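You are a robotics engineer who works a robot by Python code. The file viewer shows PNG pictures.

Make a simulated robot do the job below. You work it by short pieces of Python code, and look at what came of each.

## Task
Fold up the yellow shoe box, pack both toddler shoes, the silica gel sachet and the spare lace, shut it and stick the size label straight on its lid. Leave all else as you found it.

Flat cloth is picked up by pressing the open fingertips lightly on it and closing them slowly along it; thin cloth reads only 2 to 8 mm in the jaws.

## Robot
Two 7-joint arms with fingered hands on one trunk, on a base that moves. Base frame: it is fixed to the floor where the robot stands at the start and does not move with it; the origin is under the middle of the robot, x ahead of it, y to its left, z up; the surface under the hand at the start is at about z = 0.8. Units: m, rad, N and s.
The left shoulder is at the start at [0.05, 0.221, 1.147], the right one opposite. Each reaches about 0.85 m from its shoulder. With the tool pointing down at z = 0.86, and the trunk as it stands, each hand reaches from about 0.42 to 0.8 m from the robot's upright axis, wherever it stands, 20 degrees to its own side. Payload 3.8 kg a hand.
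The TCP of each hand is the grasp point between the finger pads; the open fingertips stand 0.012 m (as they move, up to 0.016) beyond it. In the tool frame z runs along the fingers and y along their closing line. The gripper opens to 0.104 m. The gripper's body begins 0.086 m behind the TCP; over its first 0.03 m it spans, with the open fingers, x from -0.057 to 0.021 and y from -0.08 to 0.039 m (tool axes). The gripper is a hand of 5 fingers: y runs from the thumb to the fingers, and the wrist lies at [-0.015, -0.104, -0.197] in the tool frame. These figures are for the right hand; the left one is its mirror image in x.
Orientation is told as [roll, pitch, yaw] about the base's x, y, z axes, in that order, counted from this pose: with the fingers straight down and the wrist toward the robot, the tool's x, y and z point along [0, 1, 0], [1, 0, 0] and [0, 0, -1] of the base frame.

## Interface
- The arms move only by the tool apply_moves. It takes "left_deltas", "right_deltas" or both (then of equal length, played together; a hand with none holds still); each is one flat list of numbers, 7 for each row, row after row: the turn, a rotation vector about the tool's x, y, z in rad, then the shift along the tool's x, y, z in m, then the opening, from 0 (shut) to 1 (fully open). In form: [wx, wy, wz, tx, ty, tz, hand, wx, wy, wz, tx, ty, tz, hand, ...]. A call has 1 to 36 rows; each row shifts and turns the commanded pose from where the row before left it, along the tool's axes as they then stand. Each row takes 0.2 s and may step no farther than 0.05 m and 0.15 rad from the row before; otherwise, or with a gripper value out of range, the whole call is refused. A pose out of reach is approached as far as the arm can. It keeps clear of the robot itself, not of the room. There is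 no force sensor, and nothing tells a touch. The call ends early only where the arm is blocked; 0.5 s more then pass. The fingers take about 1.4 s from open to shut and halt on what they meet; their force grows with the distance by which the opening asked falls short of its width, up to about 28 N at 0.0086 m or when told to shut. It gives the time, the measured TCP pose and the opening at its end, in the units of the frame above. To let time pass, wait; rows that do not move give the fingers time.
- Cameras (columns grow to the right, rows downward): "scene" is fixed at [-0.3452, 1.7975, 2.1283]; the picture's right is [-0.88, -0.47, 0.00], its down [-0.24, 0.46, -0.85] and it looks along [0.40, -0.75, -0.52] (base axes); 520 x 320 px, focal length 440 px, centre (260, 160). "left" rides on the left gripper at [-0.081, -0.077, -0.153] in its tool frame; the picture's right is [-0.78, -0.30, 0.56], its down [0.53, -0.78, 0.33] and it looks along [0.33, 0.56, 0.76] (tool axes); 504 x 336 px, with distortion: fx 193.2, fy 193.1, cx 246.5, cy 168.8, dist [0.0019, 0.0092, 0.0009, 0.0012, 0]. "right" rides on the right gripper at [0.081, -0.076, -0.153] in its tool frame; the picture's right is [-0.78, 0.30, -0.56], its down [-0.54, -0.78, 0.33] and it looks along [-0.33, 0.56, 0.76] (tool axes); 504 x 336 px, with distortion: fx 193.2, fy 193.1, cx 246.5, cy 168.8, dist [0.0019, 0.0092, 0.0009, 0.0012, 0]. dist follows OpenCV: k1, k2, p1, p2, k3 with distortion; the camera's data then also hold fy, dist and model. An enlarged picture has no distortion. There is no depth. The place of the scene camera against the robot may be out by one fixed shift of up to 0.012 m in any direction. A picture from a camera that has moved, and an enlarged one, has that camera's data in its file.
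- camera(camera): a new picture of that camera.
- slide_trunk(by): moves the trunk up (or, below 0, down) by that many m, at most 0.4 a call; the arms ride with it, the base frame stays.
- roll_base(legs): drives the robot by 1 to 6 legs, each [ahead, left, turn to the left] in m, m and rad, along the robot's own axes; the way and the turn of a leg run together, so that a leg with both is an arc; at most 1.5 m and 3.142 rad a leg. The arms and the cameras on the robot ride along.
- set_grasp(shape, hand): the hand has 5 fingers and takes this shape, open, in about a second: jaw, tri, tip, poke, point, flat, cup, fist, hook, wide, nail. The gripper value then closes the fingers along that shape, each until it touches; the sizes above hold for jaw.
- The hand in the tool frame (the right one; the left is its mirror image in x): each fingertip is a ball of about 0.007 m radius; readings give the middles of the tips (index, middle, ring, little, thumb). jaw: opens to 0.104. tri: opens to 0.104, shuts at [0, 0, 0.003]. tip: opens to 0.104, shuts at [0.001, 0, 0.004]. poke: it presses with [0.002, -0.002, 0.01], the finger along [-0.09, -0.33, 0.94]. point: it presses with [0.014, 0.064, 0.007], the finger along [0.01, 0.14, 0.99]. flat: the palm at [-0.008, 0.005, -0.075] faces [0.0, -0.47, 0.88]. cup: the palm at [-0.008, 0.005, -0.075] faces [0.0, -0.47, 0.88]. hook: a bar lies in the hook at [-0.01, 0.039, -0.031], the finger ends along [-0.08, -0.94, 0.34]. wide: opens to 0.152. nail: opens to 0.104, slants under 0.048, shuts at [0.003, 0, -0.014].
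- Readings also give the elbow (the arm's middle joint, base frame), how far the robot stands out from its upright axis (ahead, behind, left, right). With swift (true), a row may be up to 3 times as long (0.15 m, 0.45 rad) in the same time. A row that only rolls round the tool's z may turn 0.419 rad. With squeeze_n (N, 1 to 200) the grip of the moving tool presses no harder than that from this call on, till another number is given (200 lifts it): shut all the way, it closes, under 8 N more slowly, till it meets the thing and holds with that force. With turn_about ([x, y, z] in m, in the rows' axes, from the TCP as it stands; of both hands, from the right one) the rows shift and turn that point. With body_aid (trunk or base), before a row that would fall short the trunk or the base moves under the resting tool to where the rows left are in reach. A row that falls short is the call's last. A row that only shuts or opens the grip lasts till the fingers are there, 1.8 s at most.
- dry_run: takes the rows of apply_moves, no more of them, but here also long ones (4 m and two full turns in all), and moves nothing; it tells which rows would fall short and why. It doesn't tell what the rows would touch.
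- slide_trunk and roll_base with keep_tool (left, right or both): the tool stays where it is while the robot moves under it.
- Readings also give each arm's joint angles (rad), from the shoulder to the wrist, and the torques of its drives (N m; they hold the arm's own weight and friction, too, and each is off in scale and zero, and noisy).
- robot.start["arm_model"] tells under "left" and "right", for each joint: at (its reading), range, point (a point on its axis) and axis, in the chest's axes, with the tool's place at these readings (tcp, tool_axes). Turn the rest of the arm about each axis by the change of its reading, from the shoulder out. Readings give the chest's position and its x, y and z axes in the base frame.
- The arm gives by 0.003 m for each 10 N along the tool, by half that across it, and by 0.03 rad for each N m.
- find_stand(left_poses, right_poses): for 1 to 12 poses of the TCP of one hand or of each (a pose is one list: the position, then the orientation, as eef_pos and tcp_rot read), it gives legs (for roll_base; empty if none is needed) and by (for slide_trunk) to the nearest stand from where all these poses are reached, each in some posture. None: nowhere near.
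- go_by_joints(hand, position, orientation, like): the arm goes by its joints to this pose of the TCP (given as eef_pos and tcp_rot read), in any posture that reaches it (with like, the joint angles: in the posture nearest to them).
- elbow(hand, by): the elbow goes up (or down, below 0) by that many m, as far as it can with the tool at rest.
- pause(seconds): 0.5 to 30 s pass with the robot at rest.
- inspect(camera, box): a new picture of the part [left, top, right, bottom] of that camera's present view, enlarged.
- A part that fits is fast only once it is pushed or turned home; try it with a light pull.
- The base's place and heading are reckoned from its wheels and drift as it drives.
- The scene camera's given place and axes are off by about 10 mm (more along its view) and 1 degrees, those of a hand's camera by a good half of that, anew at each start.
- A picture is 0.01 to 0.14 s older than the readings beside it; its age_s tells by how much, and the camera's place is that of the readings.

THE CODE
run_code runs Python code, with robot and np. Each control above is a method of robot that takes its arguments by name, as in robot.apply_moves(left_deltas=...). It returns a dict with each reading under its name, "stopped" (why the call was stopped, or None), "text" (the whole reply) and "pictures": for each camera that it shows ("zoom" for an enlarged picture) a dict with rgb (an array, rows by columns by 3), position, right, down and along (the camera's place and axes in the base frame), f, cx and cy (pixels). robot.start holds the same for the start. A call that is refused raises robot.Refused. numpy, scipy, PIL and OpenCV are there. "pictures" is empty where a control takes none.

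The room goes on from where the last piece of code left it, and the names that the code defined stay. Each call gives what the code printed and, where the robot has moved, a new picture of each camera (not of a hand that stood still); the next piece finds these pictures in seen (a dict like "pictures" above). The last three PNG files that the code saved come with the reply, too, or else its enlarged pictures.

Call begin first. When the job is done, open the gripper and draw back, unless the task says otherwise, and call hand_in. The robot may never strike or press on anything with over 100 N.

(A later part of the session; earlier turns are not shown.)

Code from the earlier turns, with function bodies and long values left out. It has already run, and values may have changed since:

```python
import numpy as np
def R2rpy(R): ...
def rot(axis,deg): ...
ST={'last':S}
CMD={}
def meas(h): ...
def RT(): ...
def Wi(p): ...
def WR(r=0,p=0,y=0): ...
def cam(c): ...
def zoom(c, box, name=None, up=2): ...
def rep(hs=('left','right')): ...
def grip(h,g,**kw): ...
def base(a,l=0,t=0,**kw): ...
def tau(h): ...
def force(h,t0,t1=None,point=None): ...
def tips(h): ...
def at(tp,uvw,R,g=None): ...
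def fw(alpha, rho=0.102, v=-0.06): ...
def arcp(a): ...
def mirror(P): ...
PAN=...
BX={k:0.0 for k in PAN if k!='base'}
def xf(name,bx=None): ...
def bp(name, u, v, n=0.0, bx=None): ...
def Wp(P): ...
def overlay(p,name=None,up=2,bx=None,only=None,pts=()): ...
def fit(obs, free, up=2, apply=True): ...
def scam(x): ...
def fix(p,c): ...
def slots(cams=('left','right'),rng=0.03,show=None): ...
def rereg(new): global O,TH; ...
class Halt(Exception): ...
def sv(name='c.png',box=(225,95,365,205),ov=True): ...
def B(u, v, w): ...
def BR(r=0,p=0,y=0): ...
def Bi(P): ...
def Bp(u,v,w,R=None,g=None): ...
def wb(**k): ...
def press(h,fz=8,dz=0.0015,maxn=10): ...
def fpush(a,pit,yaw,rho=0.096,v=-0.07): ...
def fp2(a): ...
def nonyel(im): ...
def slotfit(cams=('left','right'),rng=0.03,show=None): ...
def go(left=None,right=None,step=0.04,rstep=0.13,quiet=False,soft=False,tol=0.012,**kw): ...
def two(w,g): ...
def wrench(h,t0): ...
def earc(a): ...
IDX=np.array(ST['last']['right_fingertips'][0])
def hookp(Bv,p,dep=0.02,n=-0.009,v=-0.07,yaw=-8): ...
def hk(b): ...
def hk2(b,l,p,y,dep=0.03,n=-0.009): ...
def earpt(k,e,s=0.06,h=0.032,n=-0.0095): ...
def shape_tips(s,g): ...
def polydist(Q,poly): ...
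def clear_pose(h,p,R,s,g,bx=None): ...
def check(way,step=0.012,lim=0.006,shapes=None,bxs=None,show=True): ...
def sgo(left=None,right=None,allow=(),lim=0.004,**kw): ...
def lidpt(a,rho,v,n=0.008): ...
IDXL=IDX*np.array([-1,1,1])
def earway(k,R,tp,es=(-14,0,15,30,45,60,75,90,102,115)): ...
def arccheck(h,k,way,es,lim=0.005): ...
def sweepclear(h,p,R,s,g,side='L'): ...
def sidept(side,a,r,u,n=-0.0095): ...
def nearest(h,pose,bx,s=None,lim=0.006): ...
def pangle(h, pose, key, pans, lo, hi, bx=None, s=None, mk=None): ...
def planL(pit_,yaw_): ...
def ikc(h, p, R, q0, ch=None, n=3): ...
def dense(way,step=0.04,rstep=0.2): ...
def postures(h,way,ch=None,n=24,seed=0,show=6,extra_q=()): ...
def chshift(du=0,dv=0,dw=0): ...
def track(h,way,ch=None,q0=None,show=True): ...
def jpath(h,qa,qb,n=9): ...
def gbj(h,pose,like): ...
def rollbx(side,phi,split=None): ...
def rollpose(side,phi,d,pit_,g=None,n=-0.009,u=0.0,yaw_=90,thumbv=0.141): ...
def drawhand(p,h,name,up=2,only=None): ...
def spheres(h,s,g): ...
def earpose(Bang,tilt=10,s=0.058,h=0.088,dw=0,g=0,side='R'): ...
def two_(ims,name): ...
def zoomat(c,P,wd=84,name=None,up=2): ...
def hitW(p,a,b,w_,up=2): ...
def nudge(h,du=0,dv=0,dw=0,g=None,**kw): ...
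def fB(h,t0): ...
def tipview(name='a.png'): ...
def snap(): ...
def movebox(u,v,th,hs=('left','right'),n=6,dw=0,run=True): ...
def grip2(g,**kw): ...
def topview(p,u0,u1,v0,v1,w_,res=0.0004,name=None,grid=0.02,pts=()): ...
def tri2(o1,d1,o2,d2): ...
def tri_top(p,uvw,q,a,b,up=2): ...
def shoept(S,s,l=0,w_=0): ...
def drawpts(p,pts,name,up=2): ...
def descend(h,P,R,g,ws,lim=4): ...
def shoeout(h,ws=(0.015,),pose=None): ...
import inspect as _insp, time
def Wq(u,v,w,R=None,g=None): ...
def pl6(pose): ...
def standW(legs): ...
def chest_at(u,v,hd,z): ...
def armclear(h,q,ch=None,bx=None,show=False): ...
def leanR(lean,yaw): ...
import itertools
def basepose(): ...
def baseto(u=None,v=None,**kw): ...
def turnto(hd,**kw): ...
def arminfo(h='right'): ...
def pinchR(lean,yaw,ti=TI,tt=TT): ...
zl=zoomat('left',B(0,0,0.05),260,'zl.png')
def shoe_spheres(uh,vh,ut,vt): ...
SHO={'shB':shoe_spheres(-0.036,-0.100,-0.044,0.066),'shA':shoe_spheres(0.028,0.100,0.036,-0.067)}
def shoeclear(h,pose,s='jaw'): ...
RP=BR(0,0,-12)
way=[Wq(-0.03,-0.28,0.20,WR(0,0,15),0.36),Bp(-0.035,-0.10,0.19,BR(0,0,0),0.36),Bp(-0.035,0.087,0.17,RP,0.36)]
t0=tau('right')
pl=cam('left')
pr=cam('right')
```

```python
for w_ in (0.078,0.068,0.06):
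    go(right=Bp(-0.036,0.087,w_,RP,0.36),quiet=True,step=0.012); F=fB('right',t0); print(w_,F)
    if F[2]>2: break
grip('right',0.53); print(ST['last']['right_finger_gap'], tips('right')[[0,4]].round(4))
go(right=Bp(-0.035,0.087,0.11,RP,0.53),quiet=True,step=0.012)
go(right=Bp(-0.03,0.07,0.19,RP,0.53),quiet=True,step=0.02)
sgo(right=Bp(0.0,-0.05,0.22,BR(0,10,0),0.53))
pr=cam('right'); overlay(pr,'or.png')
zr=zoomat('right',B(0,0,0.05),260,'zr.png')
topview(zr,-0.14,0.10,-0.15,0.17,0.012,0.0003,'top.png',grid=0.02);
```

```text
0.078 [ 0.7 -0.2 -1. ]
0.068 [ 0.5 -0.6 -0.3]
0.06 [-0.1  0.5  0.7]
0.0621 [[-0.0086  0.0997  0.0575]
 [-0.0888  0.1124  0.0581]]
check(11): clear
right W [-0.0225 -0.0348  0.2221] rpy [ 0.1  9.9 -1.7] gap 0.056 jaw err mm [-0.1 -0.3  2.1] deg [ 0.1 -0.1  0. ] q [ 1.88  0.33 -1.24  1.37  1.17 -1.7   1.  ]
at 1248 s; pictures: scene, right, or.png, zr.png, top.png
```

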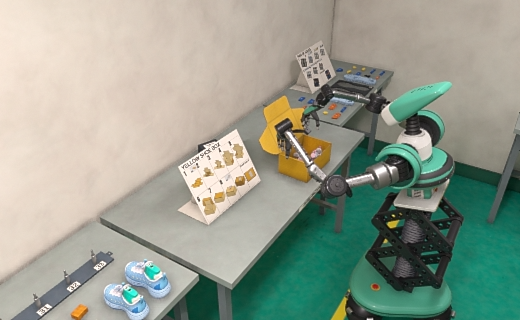

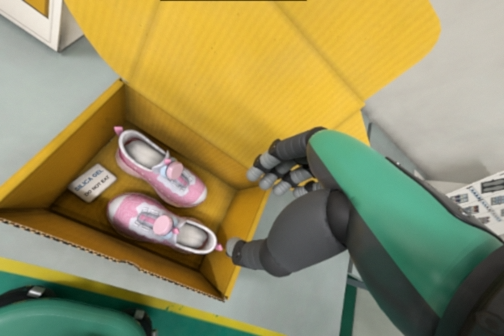

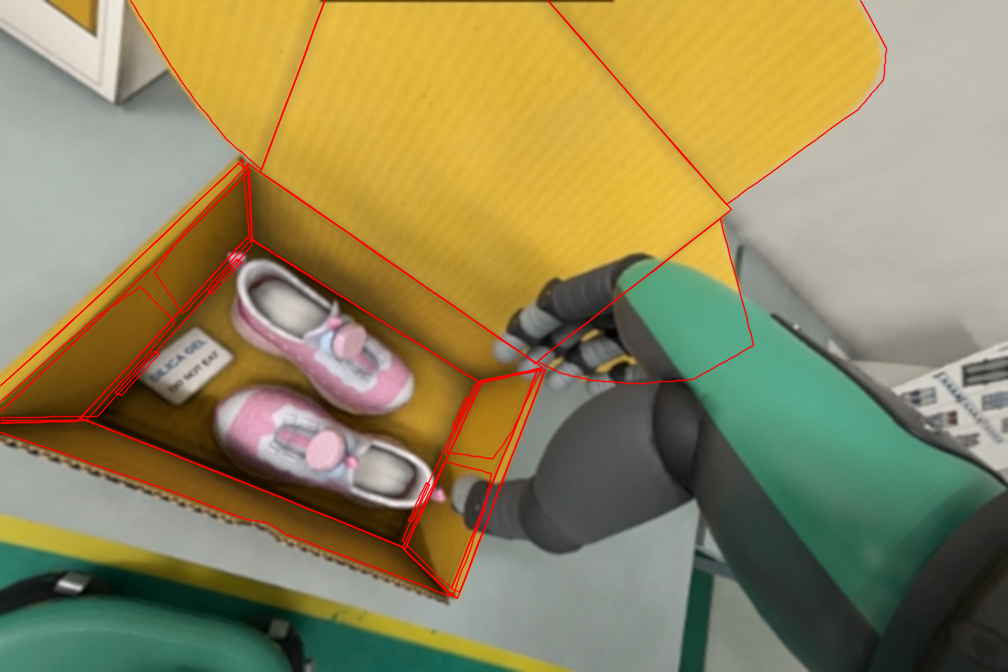

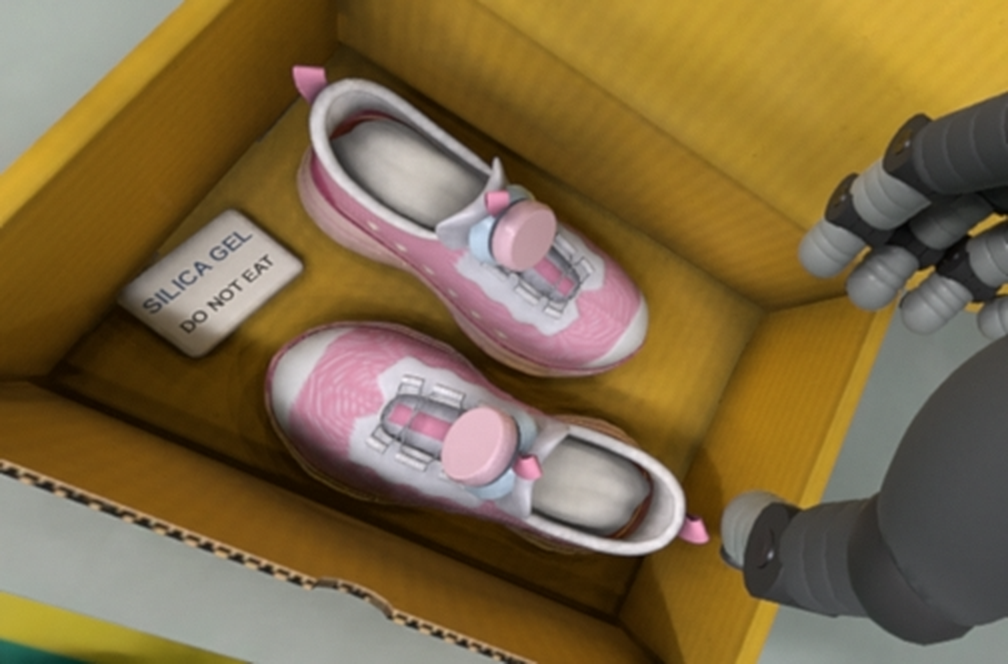

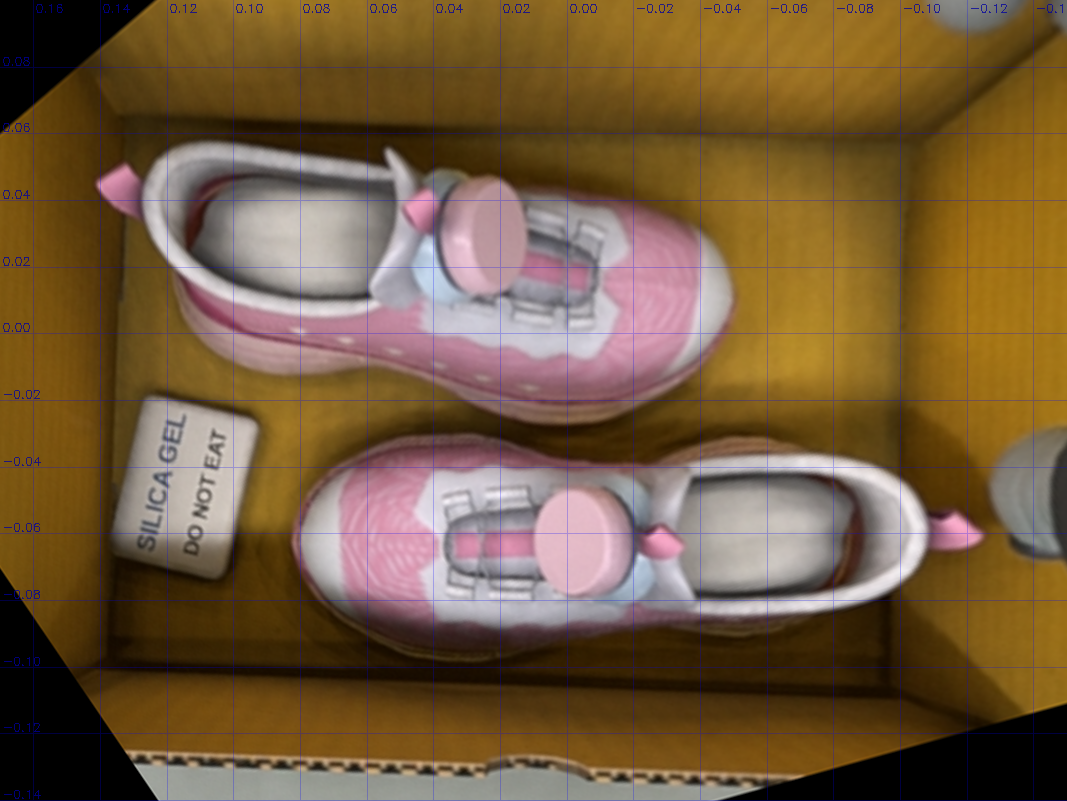

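```python
SHO['shA']=shoe_spheres(0.038,0.101,0.032,-0.066)
rs=np.random.RandomState(0); res=[]
def mincl(h,ps):
    c,_,_=clear_pose(h,ps[0],ps[1],'jaw',ps[2],BX); a=min(c.items(),key=lambda x:x[1]); s=shoeclear(h,ps); b=min(s.items(),key=lambda x:x[1][1])
    return (a[1],a[0]) if a[1]<b[1][1]/1000 else (b[1][1]/1000,(b[1][0],b[0]))
t_=time.time()
for i in range(2500):
    kind=rs.choice(['n','l']); yaw=(90 if kind=='n' else 0)+rs.uniform(-20,20)
    R_=BR(0,0,yaw)@rot([1,0,0],rs.uniform(-28,28))@rot([0,1,0],rs.uniform(-25,25))
    off=rs.uniform(-0.015,0.018) if kind=='n' else rs.uniform(-0.008,0.008)
    cu,cv=rs.uniform(0.022,0.05),rs.uniform(-0.096,-0.087); w_=rs.uniform(0.03,0.09)
    ps=at([off,0,0.006],B(cu,cv,w_),R_,0.47 if kind=='n' else 0.66)
    d,k=mincl('right',ps)
    if d>-0.001: res.append((round(w_,3),kind,round(d,4),k,round(cu,3),round(cv,3),round(off,3),np.degrees(R2rpy((RT()@rot([0,0,1],BX['th'])).T@R_)).round(0)))
    if time.time()-t_>60: break
print(i,len(res)); res.sort(key=lambda x:x[0])
for x in res[:14]: print(x)
```

```text
2499 13
(0.065, np.str_('n'), -0.001, (np.str_('thumb'), 'iR'), 0.024, -0.089, 0.011, array([-16.,  21., 107.]))
(0.075, np.str_('l'), -0.0002, (np.str_('lit'), 'iR'), 0.03, -0.091, -0.006, array([ -5., -13.,  17.]))
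(0.077, np.str_('l'), 0.0, ('thumb', 'shB'), 0.029, -0.088, -0.004, array([-16.,  -9.,  15.]))
(0.079, np.str_('l'), -0.0003, (np.str_('ring'), 'iR'), 0.039, -0.091, 0.007, array([-17., -26.,  16.]))
(0.081, np.str_('n'), 0.0047, (np.str_('thumb'), 'iR'), 0.032, -0.087, 0.013, array([-14.,  25., 110.]))
(0.084, np.str_('l'), 0.0009, (np.str_('lit'), 'rR'), 0.031, -0.091, 0.001, array([-10., -19.,  20.]))
(0.084, np.str_('l'), 0.0022, (np.str_('ring'), 'iR'), 0.035, -0.088, 0.007, array([-18., -24.,  14.]))
(0.084, np.str_('l'), -0.0, (np.str_('ring'), 'iR'), 0.025, -0.089, 0.007, array([-13., -20.,  14.]))
(0.085, np.str_('l'), 0.003, ('thumb', 'shB'), 0.034, -0.089, 0.001, array([-24., -22.,  16.]))
(0.086, np.str_('l'), -0.0, (np.str_('ring'), 'iR'), 0.024, -0.089, 0.005, array([-21., -16.,   8.]))
(0.086, np.str_('l'), 0.0016, (np.str_('lit'), 'lid'), 0.029, -0.093, 0.004, array([-24.,  -2.,  15.]))
(0.087, np.str_('l'), 0.001, ('thumb', 'shB'), 0.022, -0.091, -0.008, array([-16.,   6.,   9.]))
(0.087, np.str_('l'), 0.0026, (np.str_('ring'), 'iR'), 0.034, -0.093, -0.007, array([-16., -18.,   2.]))
at 1248 s; pictures: none, as the robot has not moved
```

```python
sgo(left=Wq(-0.23,0.40,0.25,WR(0,0,-55),0.4), right=[Bp(-0.04,-0.15,0.23,BR(0,0,20),0.6),Wq(-0.05,-0.27,0.2,WR(0,0,50),0.75)])
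baseto(-0.48,-0.11); arminfo(); rep(['right'])
RL_=WR(-16,0,65)
sgo(right=Wq(0.19,-0.355,0.09,RL_,0.75)); arminfo()
z1=zoomat('right',[0.197,-0.343,0.01],130,'z1.png')
topview(z1,0.13,0.27,-0.41,-0.27,0.013,0.0002,'top.png',grid=0.01);
```

```text
check(28): clear
left W [-0.2303  0.3997  0.2501] rpy [  0.2  -0.2 -55. ] gap 0.0413 jaw err mm [-0.3 -0.3  0.1] deg [-0.  -0.2 -0. ] q [ 1.12  1.87 -0.56  1.82  2.34 -1.44 -0.84]
right W [-0.049  -0.2697  0.202 ] rpy [-0.1 -0.2 50. ] gap 0.0806 jaw err mm [1.  0.3 2. ] deg [ 0.1 -0.2  0. ] q [ 1.61  1.06 -0.99  1.6   1.71 -1.38 -0.35]
chest W [-0.4382 -0.1115  0.2895] pitch 12.7 base W [-0.471 -0.11 ] hd -0.0 [-0.166, 0.291] [0.644, 0.391, 0.565, 0.537]
right arm clear 0.204 to table; elbow [-0.233 -0.574  0.266] [-0.234 -0.573  0.268] q [ 1.61  1.06 -0.99  1.6   1.71 -1.38 -0.35]
right W [ 0.1015 -0.3654  0.2001] rpy [-0.1 -0.3 50.2] gap 0.0806 jaw err mm [0. 0. 0.] deg [0. 0. 0.] q [ 1.61  1.06 -0.99  1.6   1.71 -1.38 -0.35]
check(12): clear
right W [ 0.1892 -0.3535  0.0899] rpy [-16.1   0.1  65.1] gap 0.0806 jaw err mm [-0.8  1.5 -0.1] deg [-0.1 -0.1  0.1] q [ 1.45  0.87 -1.04  1.37  1.55 -1.13 -0.84]
right arm clear 0.150 to dR; elbow [-0.198 -0.537  0.225] [-0.199 -0.539  0.225] q [ 1.45  0.87 -1.04  1.37  1.55 -1.13 -0.84]
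at 1254 s; pictures: scene, right, left, z1.png, top.png
```

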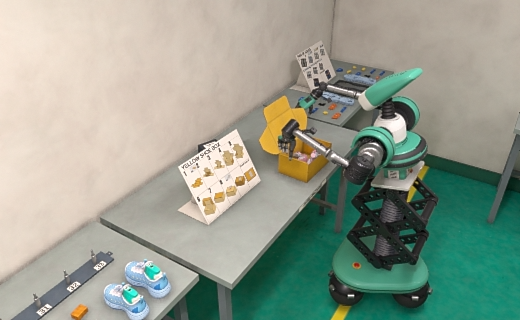

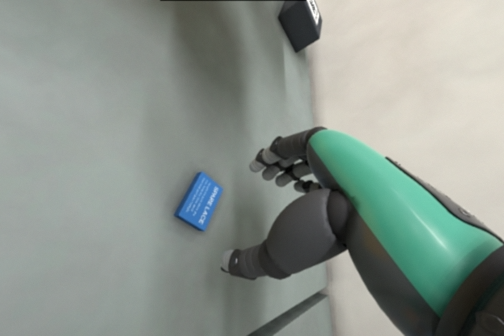

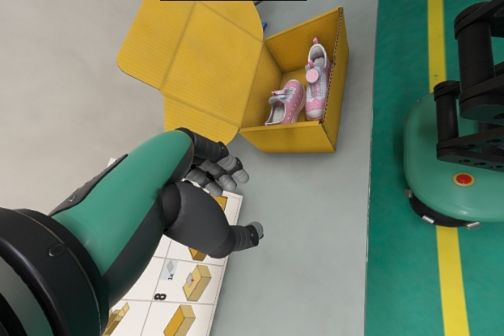

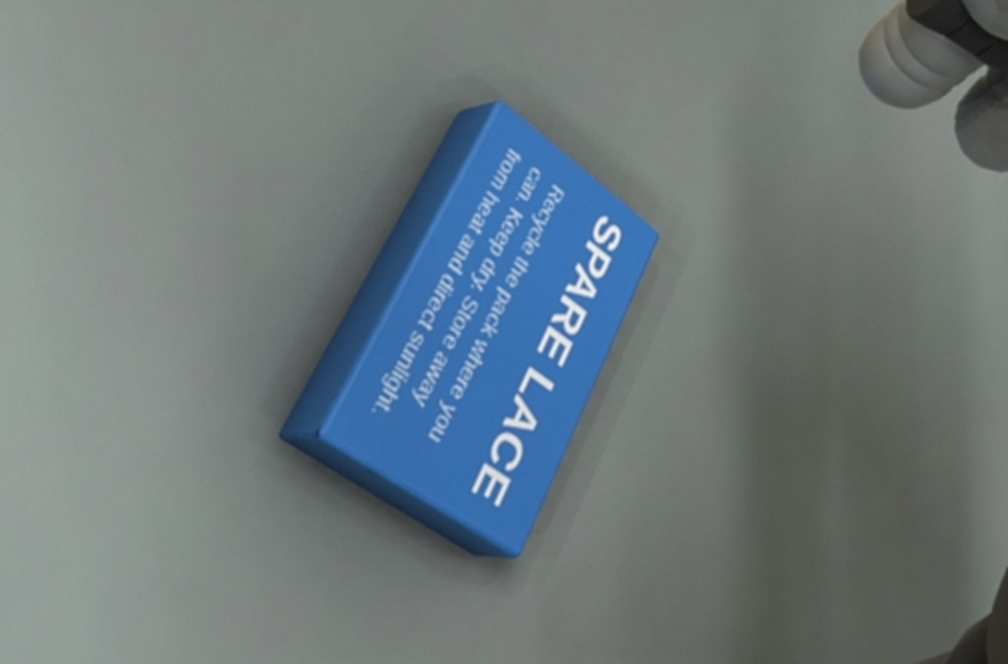

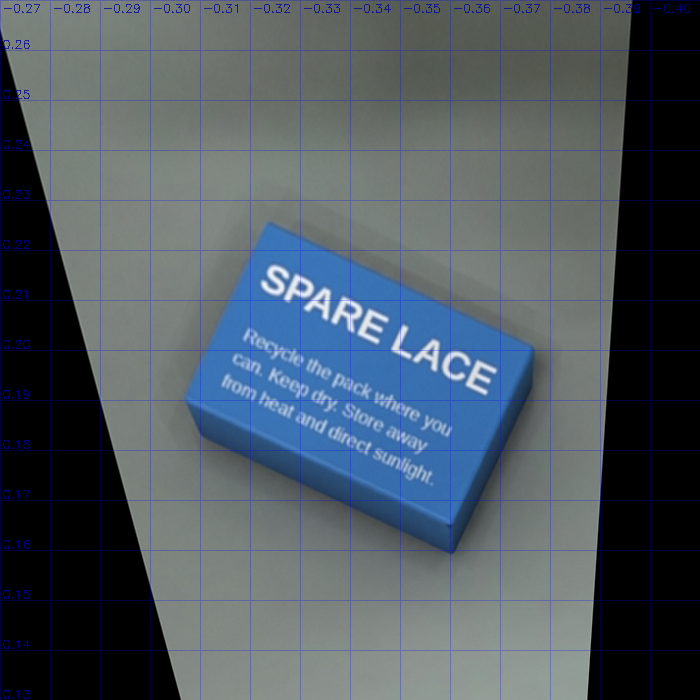

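```python
RL_=WR(-16,-2,64.7); TL=np.array([-0.001,0,0.003])
go(right=at(TL,[0.1954,-0.342,0.035],RL_,0.78),step=0.015,quiet=True)
go(right=at(TL,[0.1954,-0.342,0.02],RL_,0.78),step=0.01,quiet=True)
t0=tau('right')
for w_ in (0.014,0.011,0.0095):
    go(right=at(TL,[0.1954,-0.342,w_],RL_,0.78),step=0.01,quiet=True)
    F=force('right',t0); T_=tips('right'); print(w_,F.round(1),T_[0].round(4),T_[1].round(4),T_[4].round(4))
    if F[2]>2: break
z1=zoomat('right',[0.1954,-0.342,0.01],150,'z1.png')
```

```text
0.014 [ 1.3  0.2 -1.1] [ 0.2089 -0.2949  0.0132] [ 0.2241 -0.302   0.0186] [ 0.1727 -0.3852  0.0139]
0.011 [ 0.5  0.2 -0.7] [ 0.2078 -0.2961  0.0089] [ 0.223  -0.3032  0.0143] [ 0.1716 -0.3863  0.0096]
0.0095 [ 0.6  0.6 -0.5] [ 0.209  -0.2951  0.0095] [ 0.2242 -0.3022  0.0149] [ 0.1729 -0.3854  0.0102]
at 1258 s; pictures: scene, right, z1.png
```

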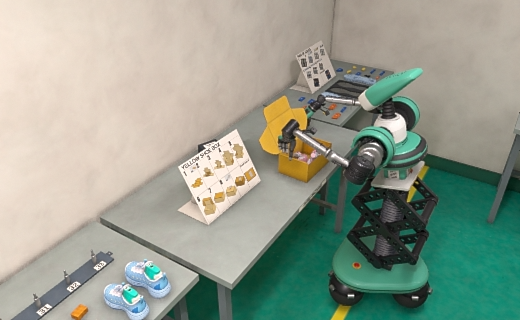

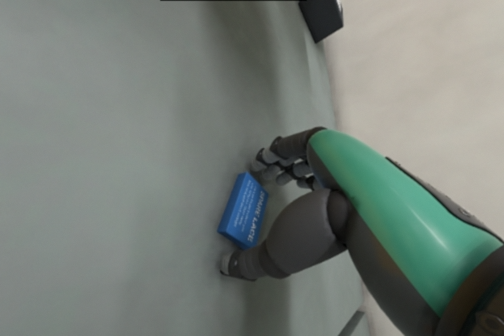

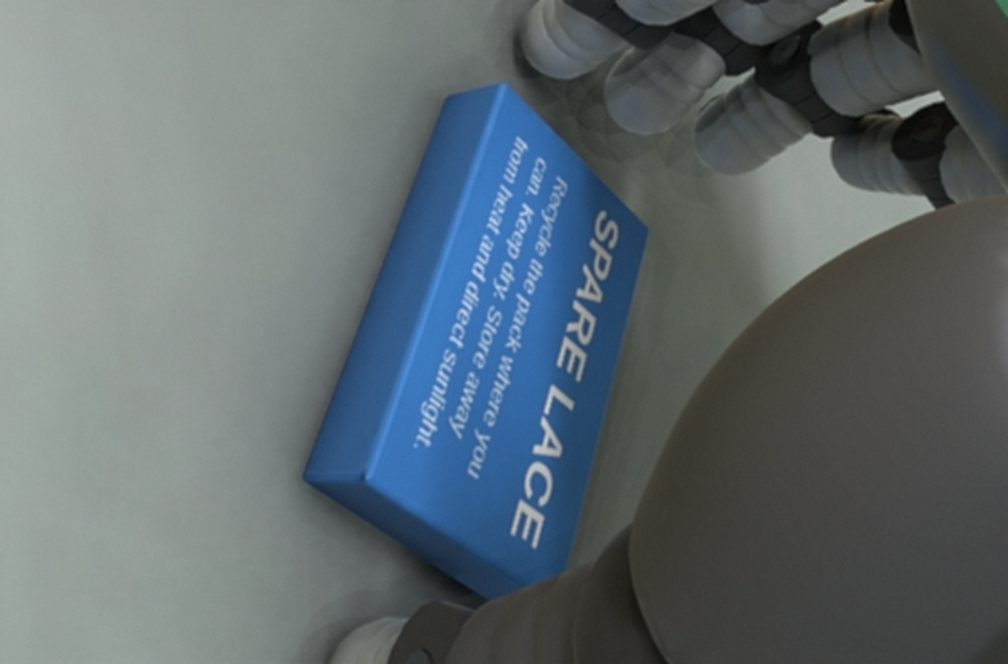

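```python
grip('right',0.5,squeeze_n=8); grip('right',0.5); print(ST['last']['right_finger_gap'],ST['last']['right_fingertips'])
go(right=at(TL,[0.1954,-0.342,0.02],RL_,0.5),step=0.005,quiet=True)
go(right=at(TL,[0.17,-0.345,0.06],RL_,0.5),step=0.012,quiet=True)
print(ST['last']['right_finger_gap'],ST['last']['right_fingertips'])
z1=zoomat('right',Wi(meas('right')[0]),150,'z1.png')
res=[]
for yaw,ro,pi_,cu,cv,w_ in itertools.product((5,12),(-16,-22),(-2,-9),(0.026,0.032),(-0.088,-0.092),(0.065,0.075,0.085)):
    ps=at(TL,B(cu,cv,w_),BR(ro,pi_,yaw),0.66); d,k=mincl('right',ps); res.append((w_,round(d,4),yaw,ro,pi_,cu,cv,k))
for w_ in (0.065,0.075,0.085):
    for x in sorted([x for x in res if x[0]==w_],key=lambda x:-x[1])[:4]: print(x)
pl=cam('left'); overlay(pl,'ol.png')
```

```text
0.0534 [[0.0058, 0.034, 0.004], [-0.0114, 0.0341, 0.0043], [-0.0275, 0.0271, 0.0008], [-0.0431, 0.0295, -0.0125], [-0.0013, -0.0372, 0.003]]
0.0538 [[0.0062, 0.0328, 0.004], [-0.0114, 0.0341, 0.0043], [-0.0275, 0.0271, 0.0008], [-0.0431, 0.0295, -0.0125], [0.0005, -0.0369, 0.0031]]
(0.065, -0.0025, 12, -22, -2, 0.032, -0.088, (np.str_('lit'), 'B'))
(0.065, -0.0025, 12, -22, -2, 0.032, -0.092, (np.str_('lit'), 'B'))
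(0.065, -0.0033, 12, -16, -2, 0.032, -0.088, (np.str_('lit'), 'B'))
(0.065, -0.0037, 5, -22, -2, 0.032, -0.088, (np.str_('lit'), 'iR'))
(0.075, 0.0, 12, -22, -9, 0.032, -0.088, ('thumb', 'shB'))
(0.075, -0.001, 12, -16, -2, 0.026, -0.088, (np.str_('lit'), 'iR'))
(0.075, -0.0019, 12, -16, -9, 0.032, -0.088, (np.str_('lit'), 'iR'))
(0.075, -0.002, 12, -22, -2, 0.026, -0.088, ('thumb', 'shB'))
(0.085, 0.0027, 12, -22, -9, 0.032, -0.088, (np.str_('ring'), 'B'))
(0.085, 0.002, 12, -22, -2, 0.026, -0.088, ('thumb', 'shB'))
(0.085, 0.001, 12, -22, -9, 0.026, -0.088, ('thumb', 'shB'))
(0.085, 0.001, 12, -22, -9, 0.026, -0.092, (np.str_('lit'), 'iR'))
at 1263 s; pictures: scene, right, z1.png, ol.png
```

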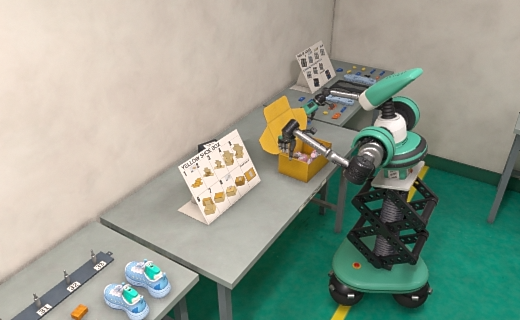

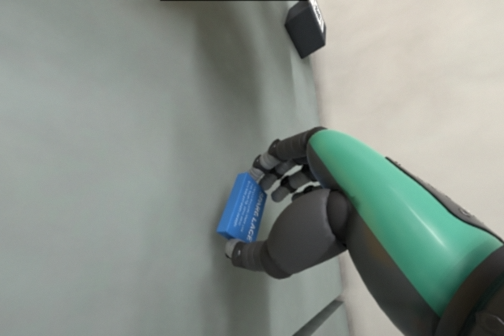

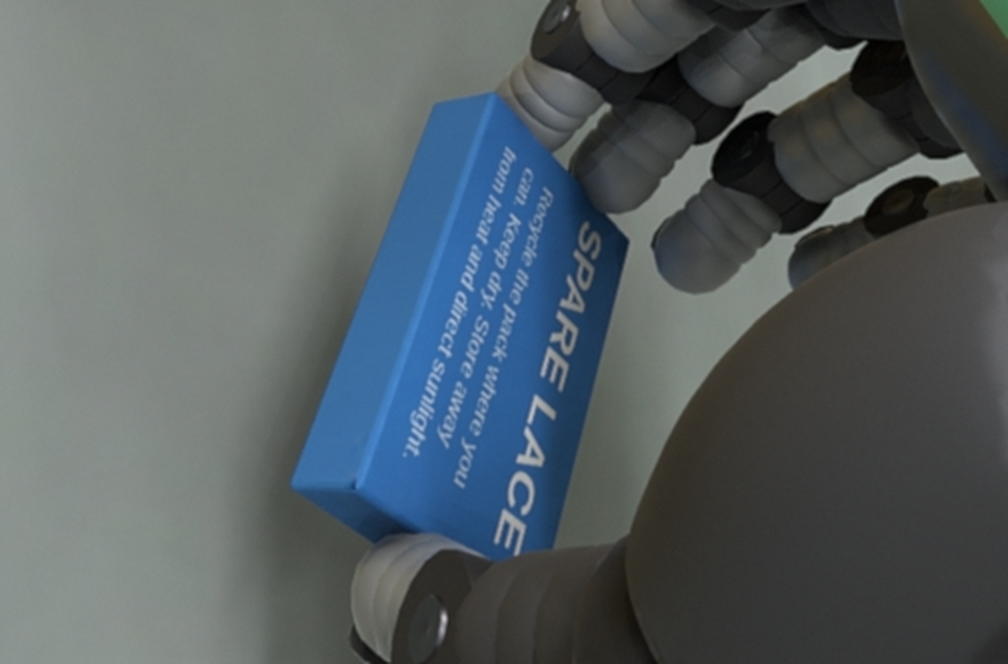

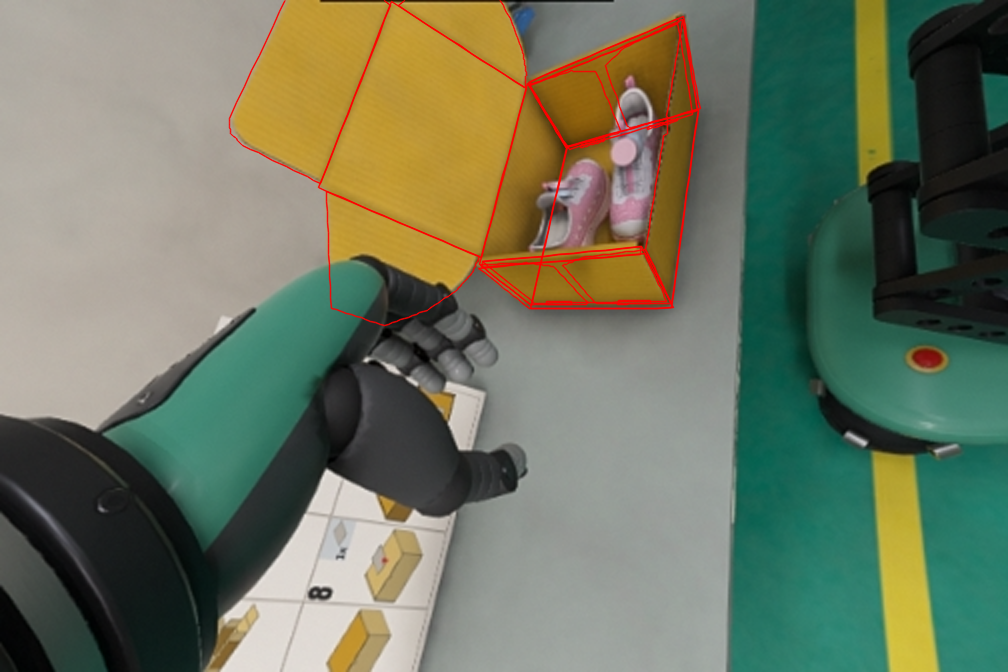

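```python
RQ=BR(-21,-5,12)
way=[at(TL,[0.03,-0.33,0.15],WR(-16,-2,50),0.5),at(TL,[-0.01,-0.17,0.19],WR(-18,-3,25),0.5),at(TL,B(0.015,-0.08,0.16),RQ,0.5)]
track('right',[(CMD['right'][0],CMD['right'][1],0.5)]+way+[at(TL,B(0.029,-0.088,0.075),RQ,0.5)])
sgo(right=way,step=0.02,rstep=0.08); arminfo()
t0=tau('right')
for u_,v_,w_ in ((0.024,-0.084,0.13),(0.027,-0.086,0.105),(0.029,-0.087,0.09)):
    ps=at(TL,B(u_,v_,w_),RQ,0.5); print(mincl('right',(ps[0],ps[1],0.57)))
    go(right=ps,quiet=True,step=0.012); print(w_,fB('right',t0))
pl=cam('left'); pr=cam('right')
two_([pl['rgb'],pr['rgb']],'hands.png')
```

```text
err 0.000 margins [0.83 0.57 0.71 0.21 1.31 0.27 1.49] at [13 16 16  8  0 11 16] of 17 end [ 2.07  0.17 -1.86  1.92  1.01 -1.59  1.51]
check(39): clear
right W [-0.009  -0.0619  0.1635] rpy [-21.1  -4.9  10.2] gap 0.0537 jaw err mm [-0.1  1.1  1.1] deg [-0.1  0.1 -0. ] q [ 2.04  0.19 -1.58  1.92  1.05 -1.81  1.36]
right arm clear 0.145 to F; elbow [-0.117 -0.356  0.353] [-0.116 -0.355  0.354] q [ 2.04  0.19 -1.58  1.92  1.05 -1.81  1.36]
(0.022011740013289708, (np.str_('idx'), 'lid'))
0.13 [ 0.4 -0.8 -0.9]
(0.011498534228170553, (np.str_('ring'), 'lid'))
0.105 [-0.5 -0.5  0.1]
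(0.004665585870248689, (np.str_('lit'), 'rR'))
0.09 [ 1.6 -0.5 -2.1]
at 1271 s; pictures: scene, right, hands.png
```

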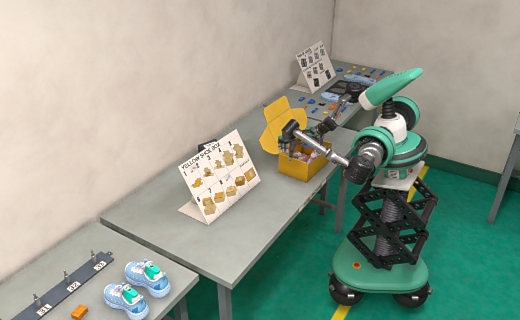

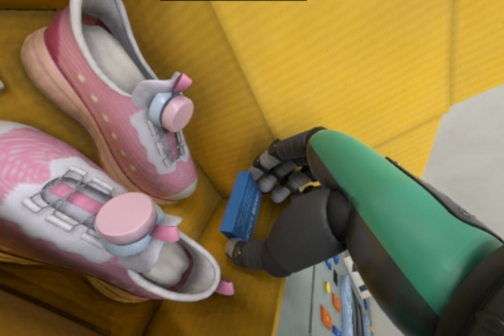

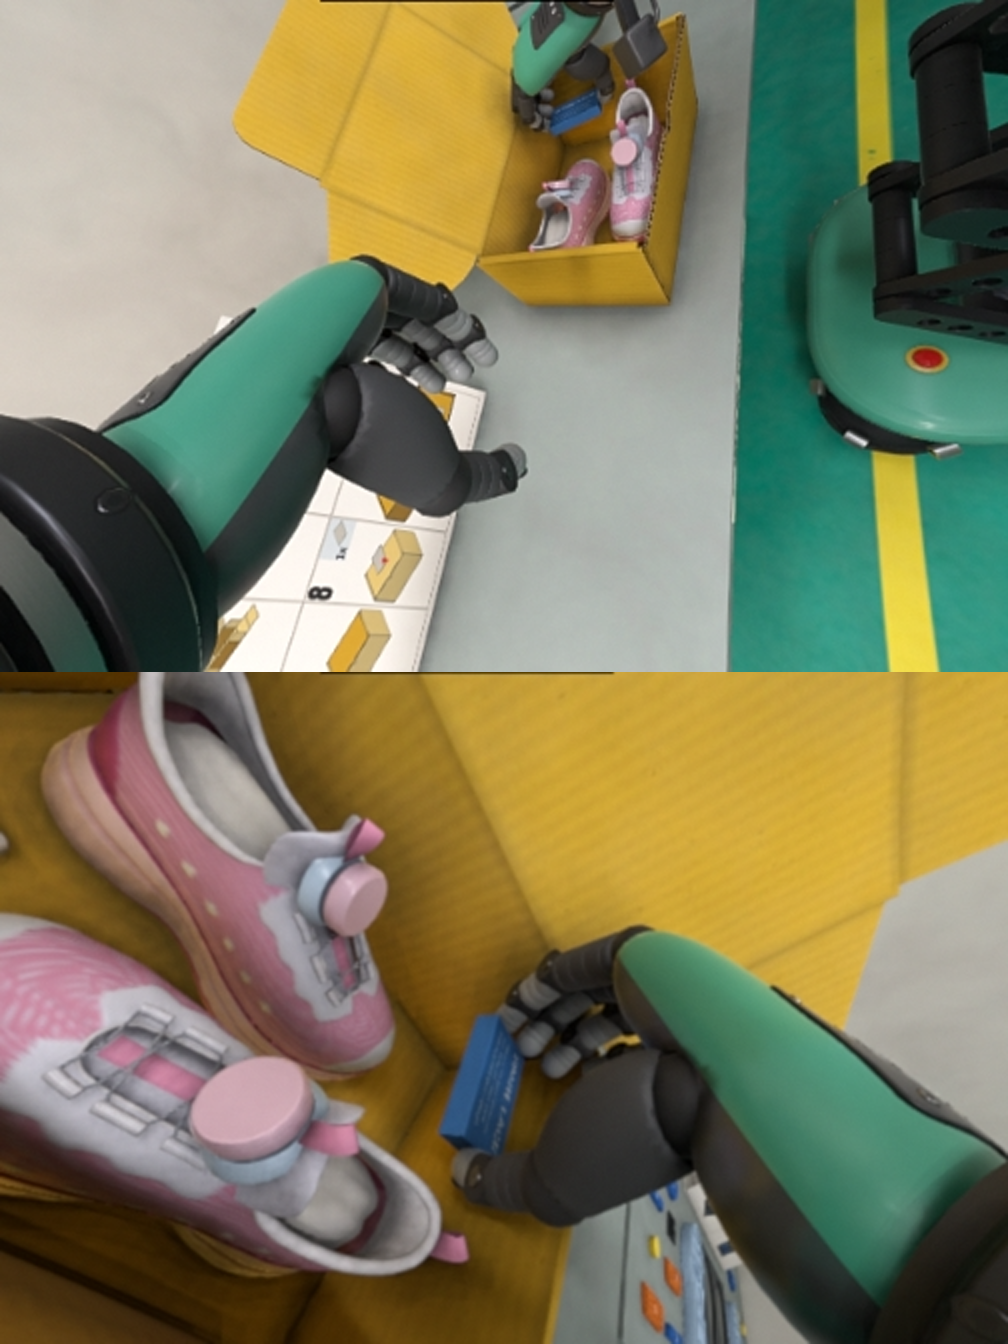

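```python
for u_,v_,w_ in ((0.029,-0.087,0.08),(0.030,-0.087,0.072)):
    ps=at(TL,B(u_,v_,w_),RQ,0.5); go(right=ps,quiet=True,step=0.012); print(w_,fB('right',t0))
grip('right',0.63); print(ST['last']['right_finger_gap'])
go(right=at(TL,B(0.027,-0.085,0.10),RQ,0.63),quiet=True,step=0.012)
go(right=at(TL,B(0.015,-0.08,0.16),RQ,0.63),quiet=True,step=0.02)
sgo(right=Bp(0.0,-0.12,0.22,BR(0,5,0),0.63))
pr=cam('right'); overlay(pr,'or.png')
zr=zoomat('right',B(0,0,0.05),300,'zr.png')
topview(zr,-0.14,0.10,-0.15,0.17,0.016,0.0003,'top.png',grid=0.02);
```

```text
0.08 [ 0.7 -0.4 -1.2]
0.072 [ 0.3 -0.5 -1.5]
0.0666
check(7): clear
right W [-0.025  -0.1047  0.2202] rpy [ 0.1  5.  -2. ] gap 0.0683 jaw err mm [-0.4 -0.3  0.2] deg [ 0.1  0.  -0.2] q [ 2.06  0.47 -1.38  2.    1.36 -1.74  1.51]
at 1277 s; pictures: scene, right, or.png, zr.png, top.png
```

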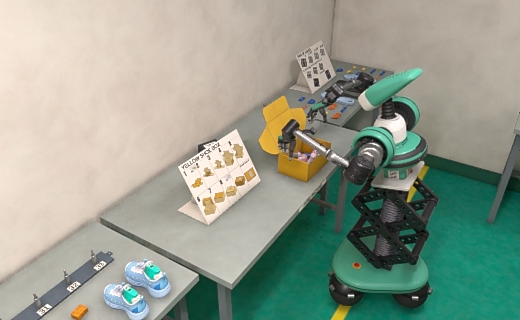

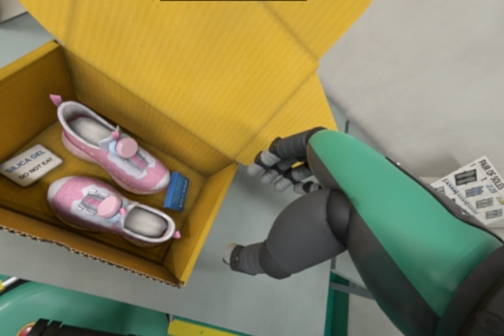

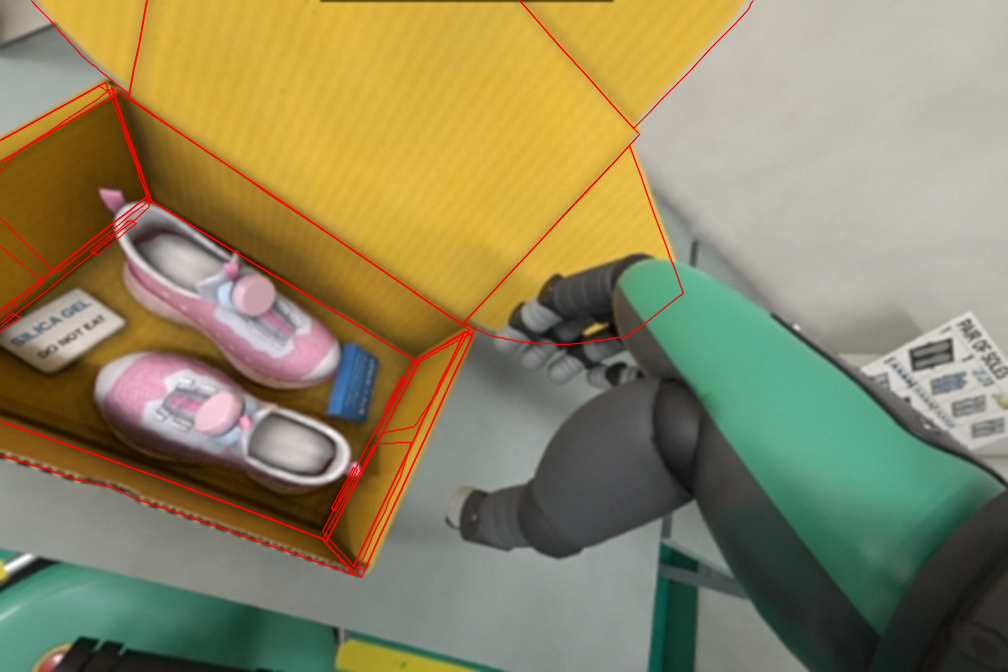

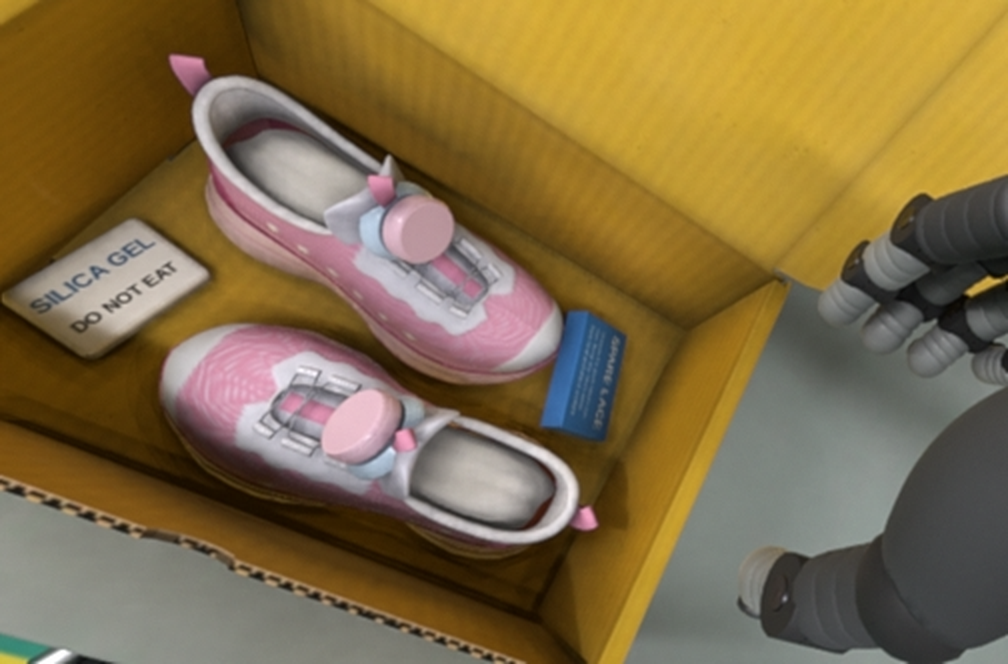

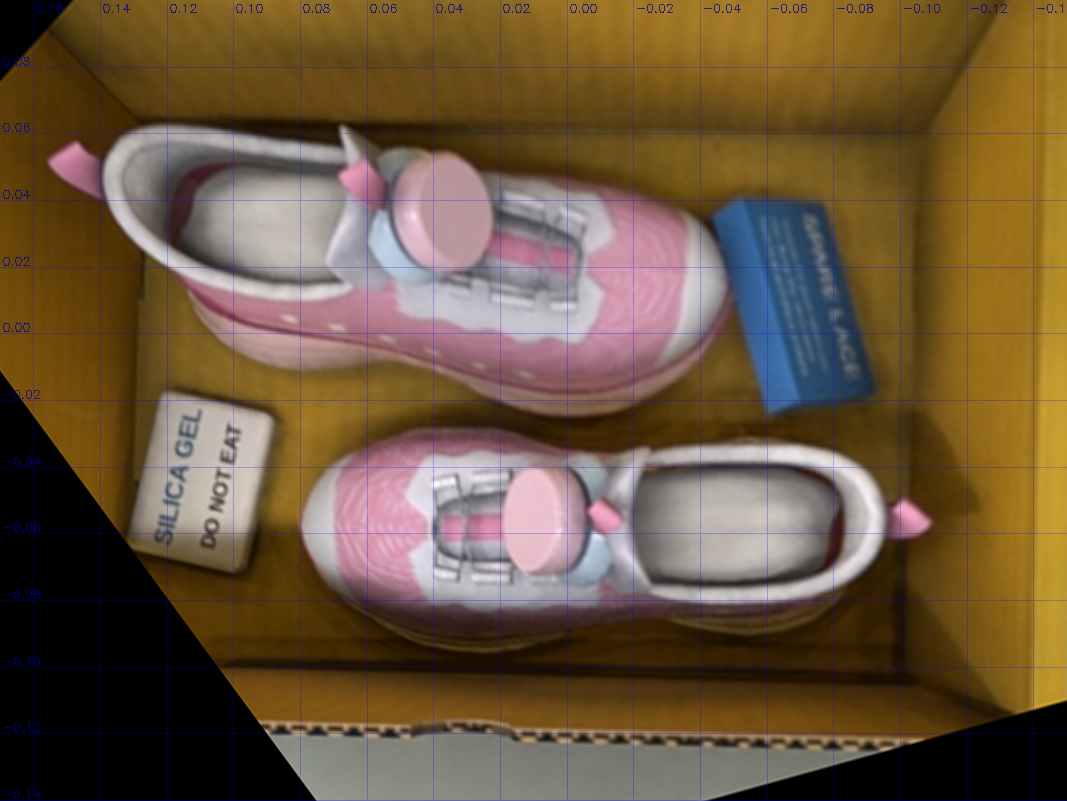

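```python
BX.update(u=-0.019,v=0.014,th=-1.0)
sgo(right=Wq(-0.08,-0.33,0.25,WR(0,0,40),0.63))
baseto(-0.55,0.012)
print(PAN['dR']); print(PAN['T']); print(PAN['lid']); print(PAN['F']); print(PAN['rR'], PAN['sR'], PAN['iR'])
print(IDX,IDXL)
sgo(left=Wq(-0.08,0.26,0.22,WR(0,0,-75),0.4),right=Wq(-0.08,-0.26,0.24,WR(0,0,50),0.63))
pl=cam('left'); pr=cam('right'); overlay(pl,'ol.png'); overlay(pr,'or.png')
```

```text
check(20): clear
right W [-0.0811 -0.3292  0.2507] rpy [ 0.2 -0.1 39.9] gap 0.0683 jaw err mm [-1.1  0.8  0.7] deg [ 0.2  0.1 -0.1] q [ 1.84  1.51 -1.03  2.3   1.88 -1.36  0.18]
chest W [-0.5231  0.0131  0.2911] pitch 12.4 base W [-0.555  0.015] hd 0.1 [-0.168, 0.288] [0.464, 0.342, 0.566, 0.578]
('lid', (0, -0.117), (0, -1), [(0.2035, -0.117), (0.207, -0.139), (0.219, -0.164), (0.242, -0.194), (0.277, -0.2225), (0.327, -0.2225), (0.365, -0.117)])
('lid', (0.372, 0), (1, 0), [(0.372, 0.112), (0.436, 0.112), (0.447, 0.107), (0.452, 0.095), (0.452, -0.095), (0.447, -0.107), (0.436, -0.112), (0.372, -0.112)])
('B', (0.2015, 0), (1, 0), [(0.2015, 0.117), (0.372, 0.117), (0.372, -0.117), (0.2015, -0.117)])
('base', (-0.086, 0), (-1, 0), [(-0.086, 0.125), (-0.2, 0.125), (-0.2, 0.011), (-0.19, 0), (-0.2, -0.011), (-0.2, -0.125), (-0.086, -0.125)])
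('sR', (0, -0.243), (0, -1), [(-0.084, -0.243), (-0.084, -0.25), (0.084, -0.25), (0.084, -0.243)]) ('base', (0, -0.129), (0, -1), [(-0.088, -0.129), (-0.088, -0.243), (0.088, -0.243), (0.088, -0.129)]) ('rR', (0, -0.25), (0, -1), [(-0.084, -0.25), (-0.081, -0.363), (0.081, -0.363), (0.084, -0.25)])
[0.0135 0.0629 0.0007] [-0.0135  0.0629  0.0007]
check(16): clear
left W [-0.08    0.2589  0.2192] rpy [  0.2   0.  -75.3] gap 0.0413 jaw err mm [-0.  -1.1 -0.8] deg [ 0.1 -0.2 -0.3] q [ 1.28  1.05 -0.52  1.79  1.85 -1.68 -0.6 ]
right W [-0.079  -0.2598  0.2394] rpy [ 0.2  0.  50. ] gap 0.0683 jaw err mm [ 1.   0.2 -0.6] deg [0.1 0.2 0. ] q [ 1.75  1.37 -1.07  1.92  1.91 -1.38 -0.26]
at 1283 s; pictures: scene, right, left, ol.png, or.png
```

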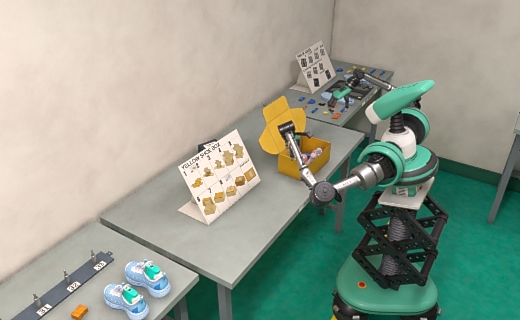

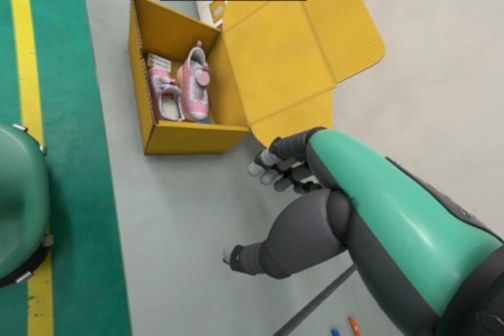

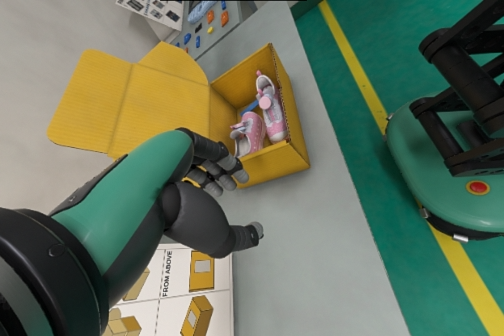

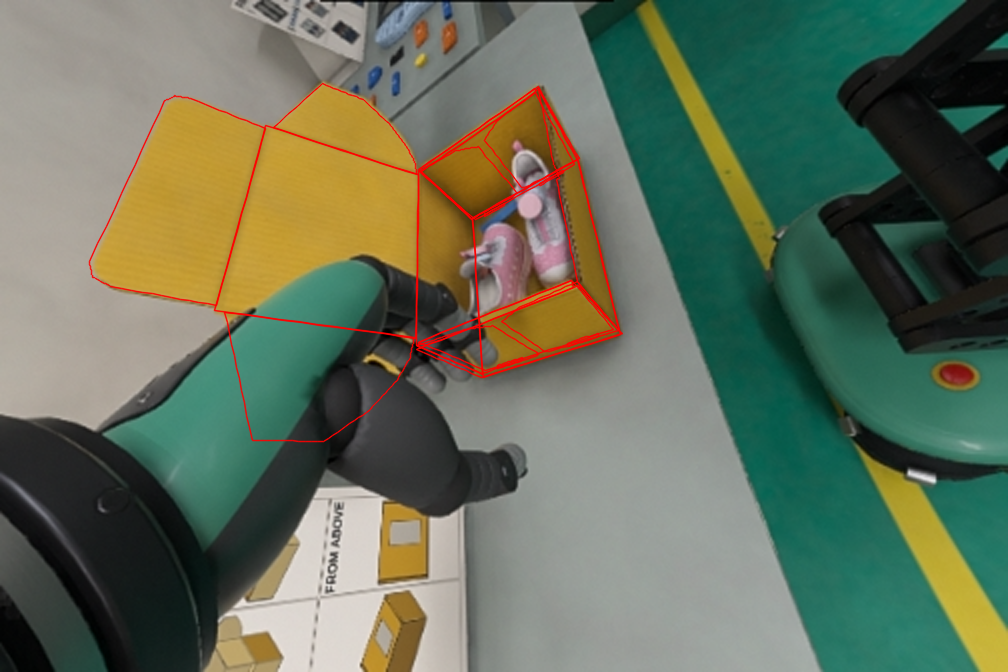

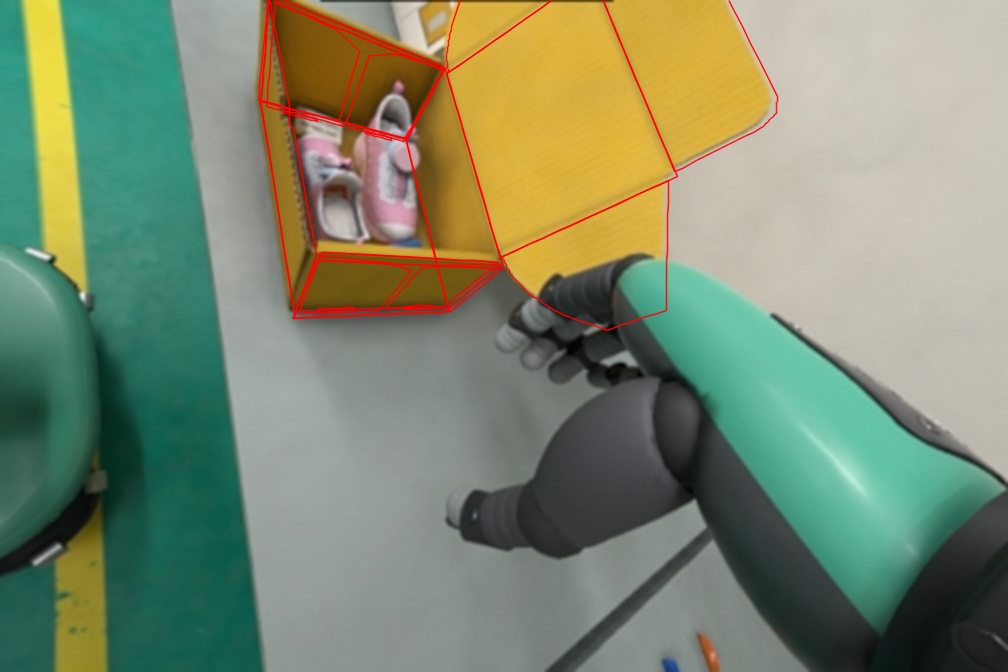

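```python
zl=zoom('left',(190,30,340,190),'zl.png'); zr=zoom('right',(110,0,270,170),'zr.png')
ims=[]
overlay(zl,'ol.png',only=['F','B','sL','sR','lid']); overlay(zr,'or.png',only=['F','B','sL','sR','lid'])
```

```text
at 1283 s; pictures: zr.png, ol.png, or.png
```

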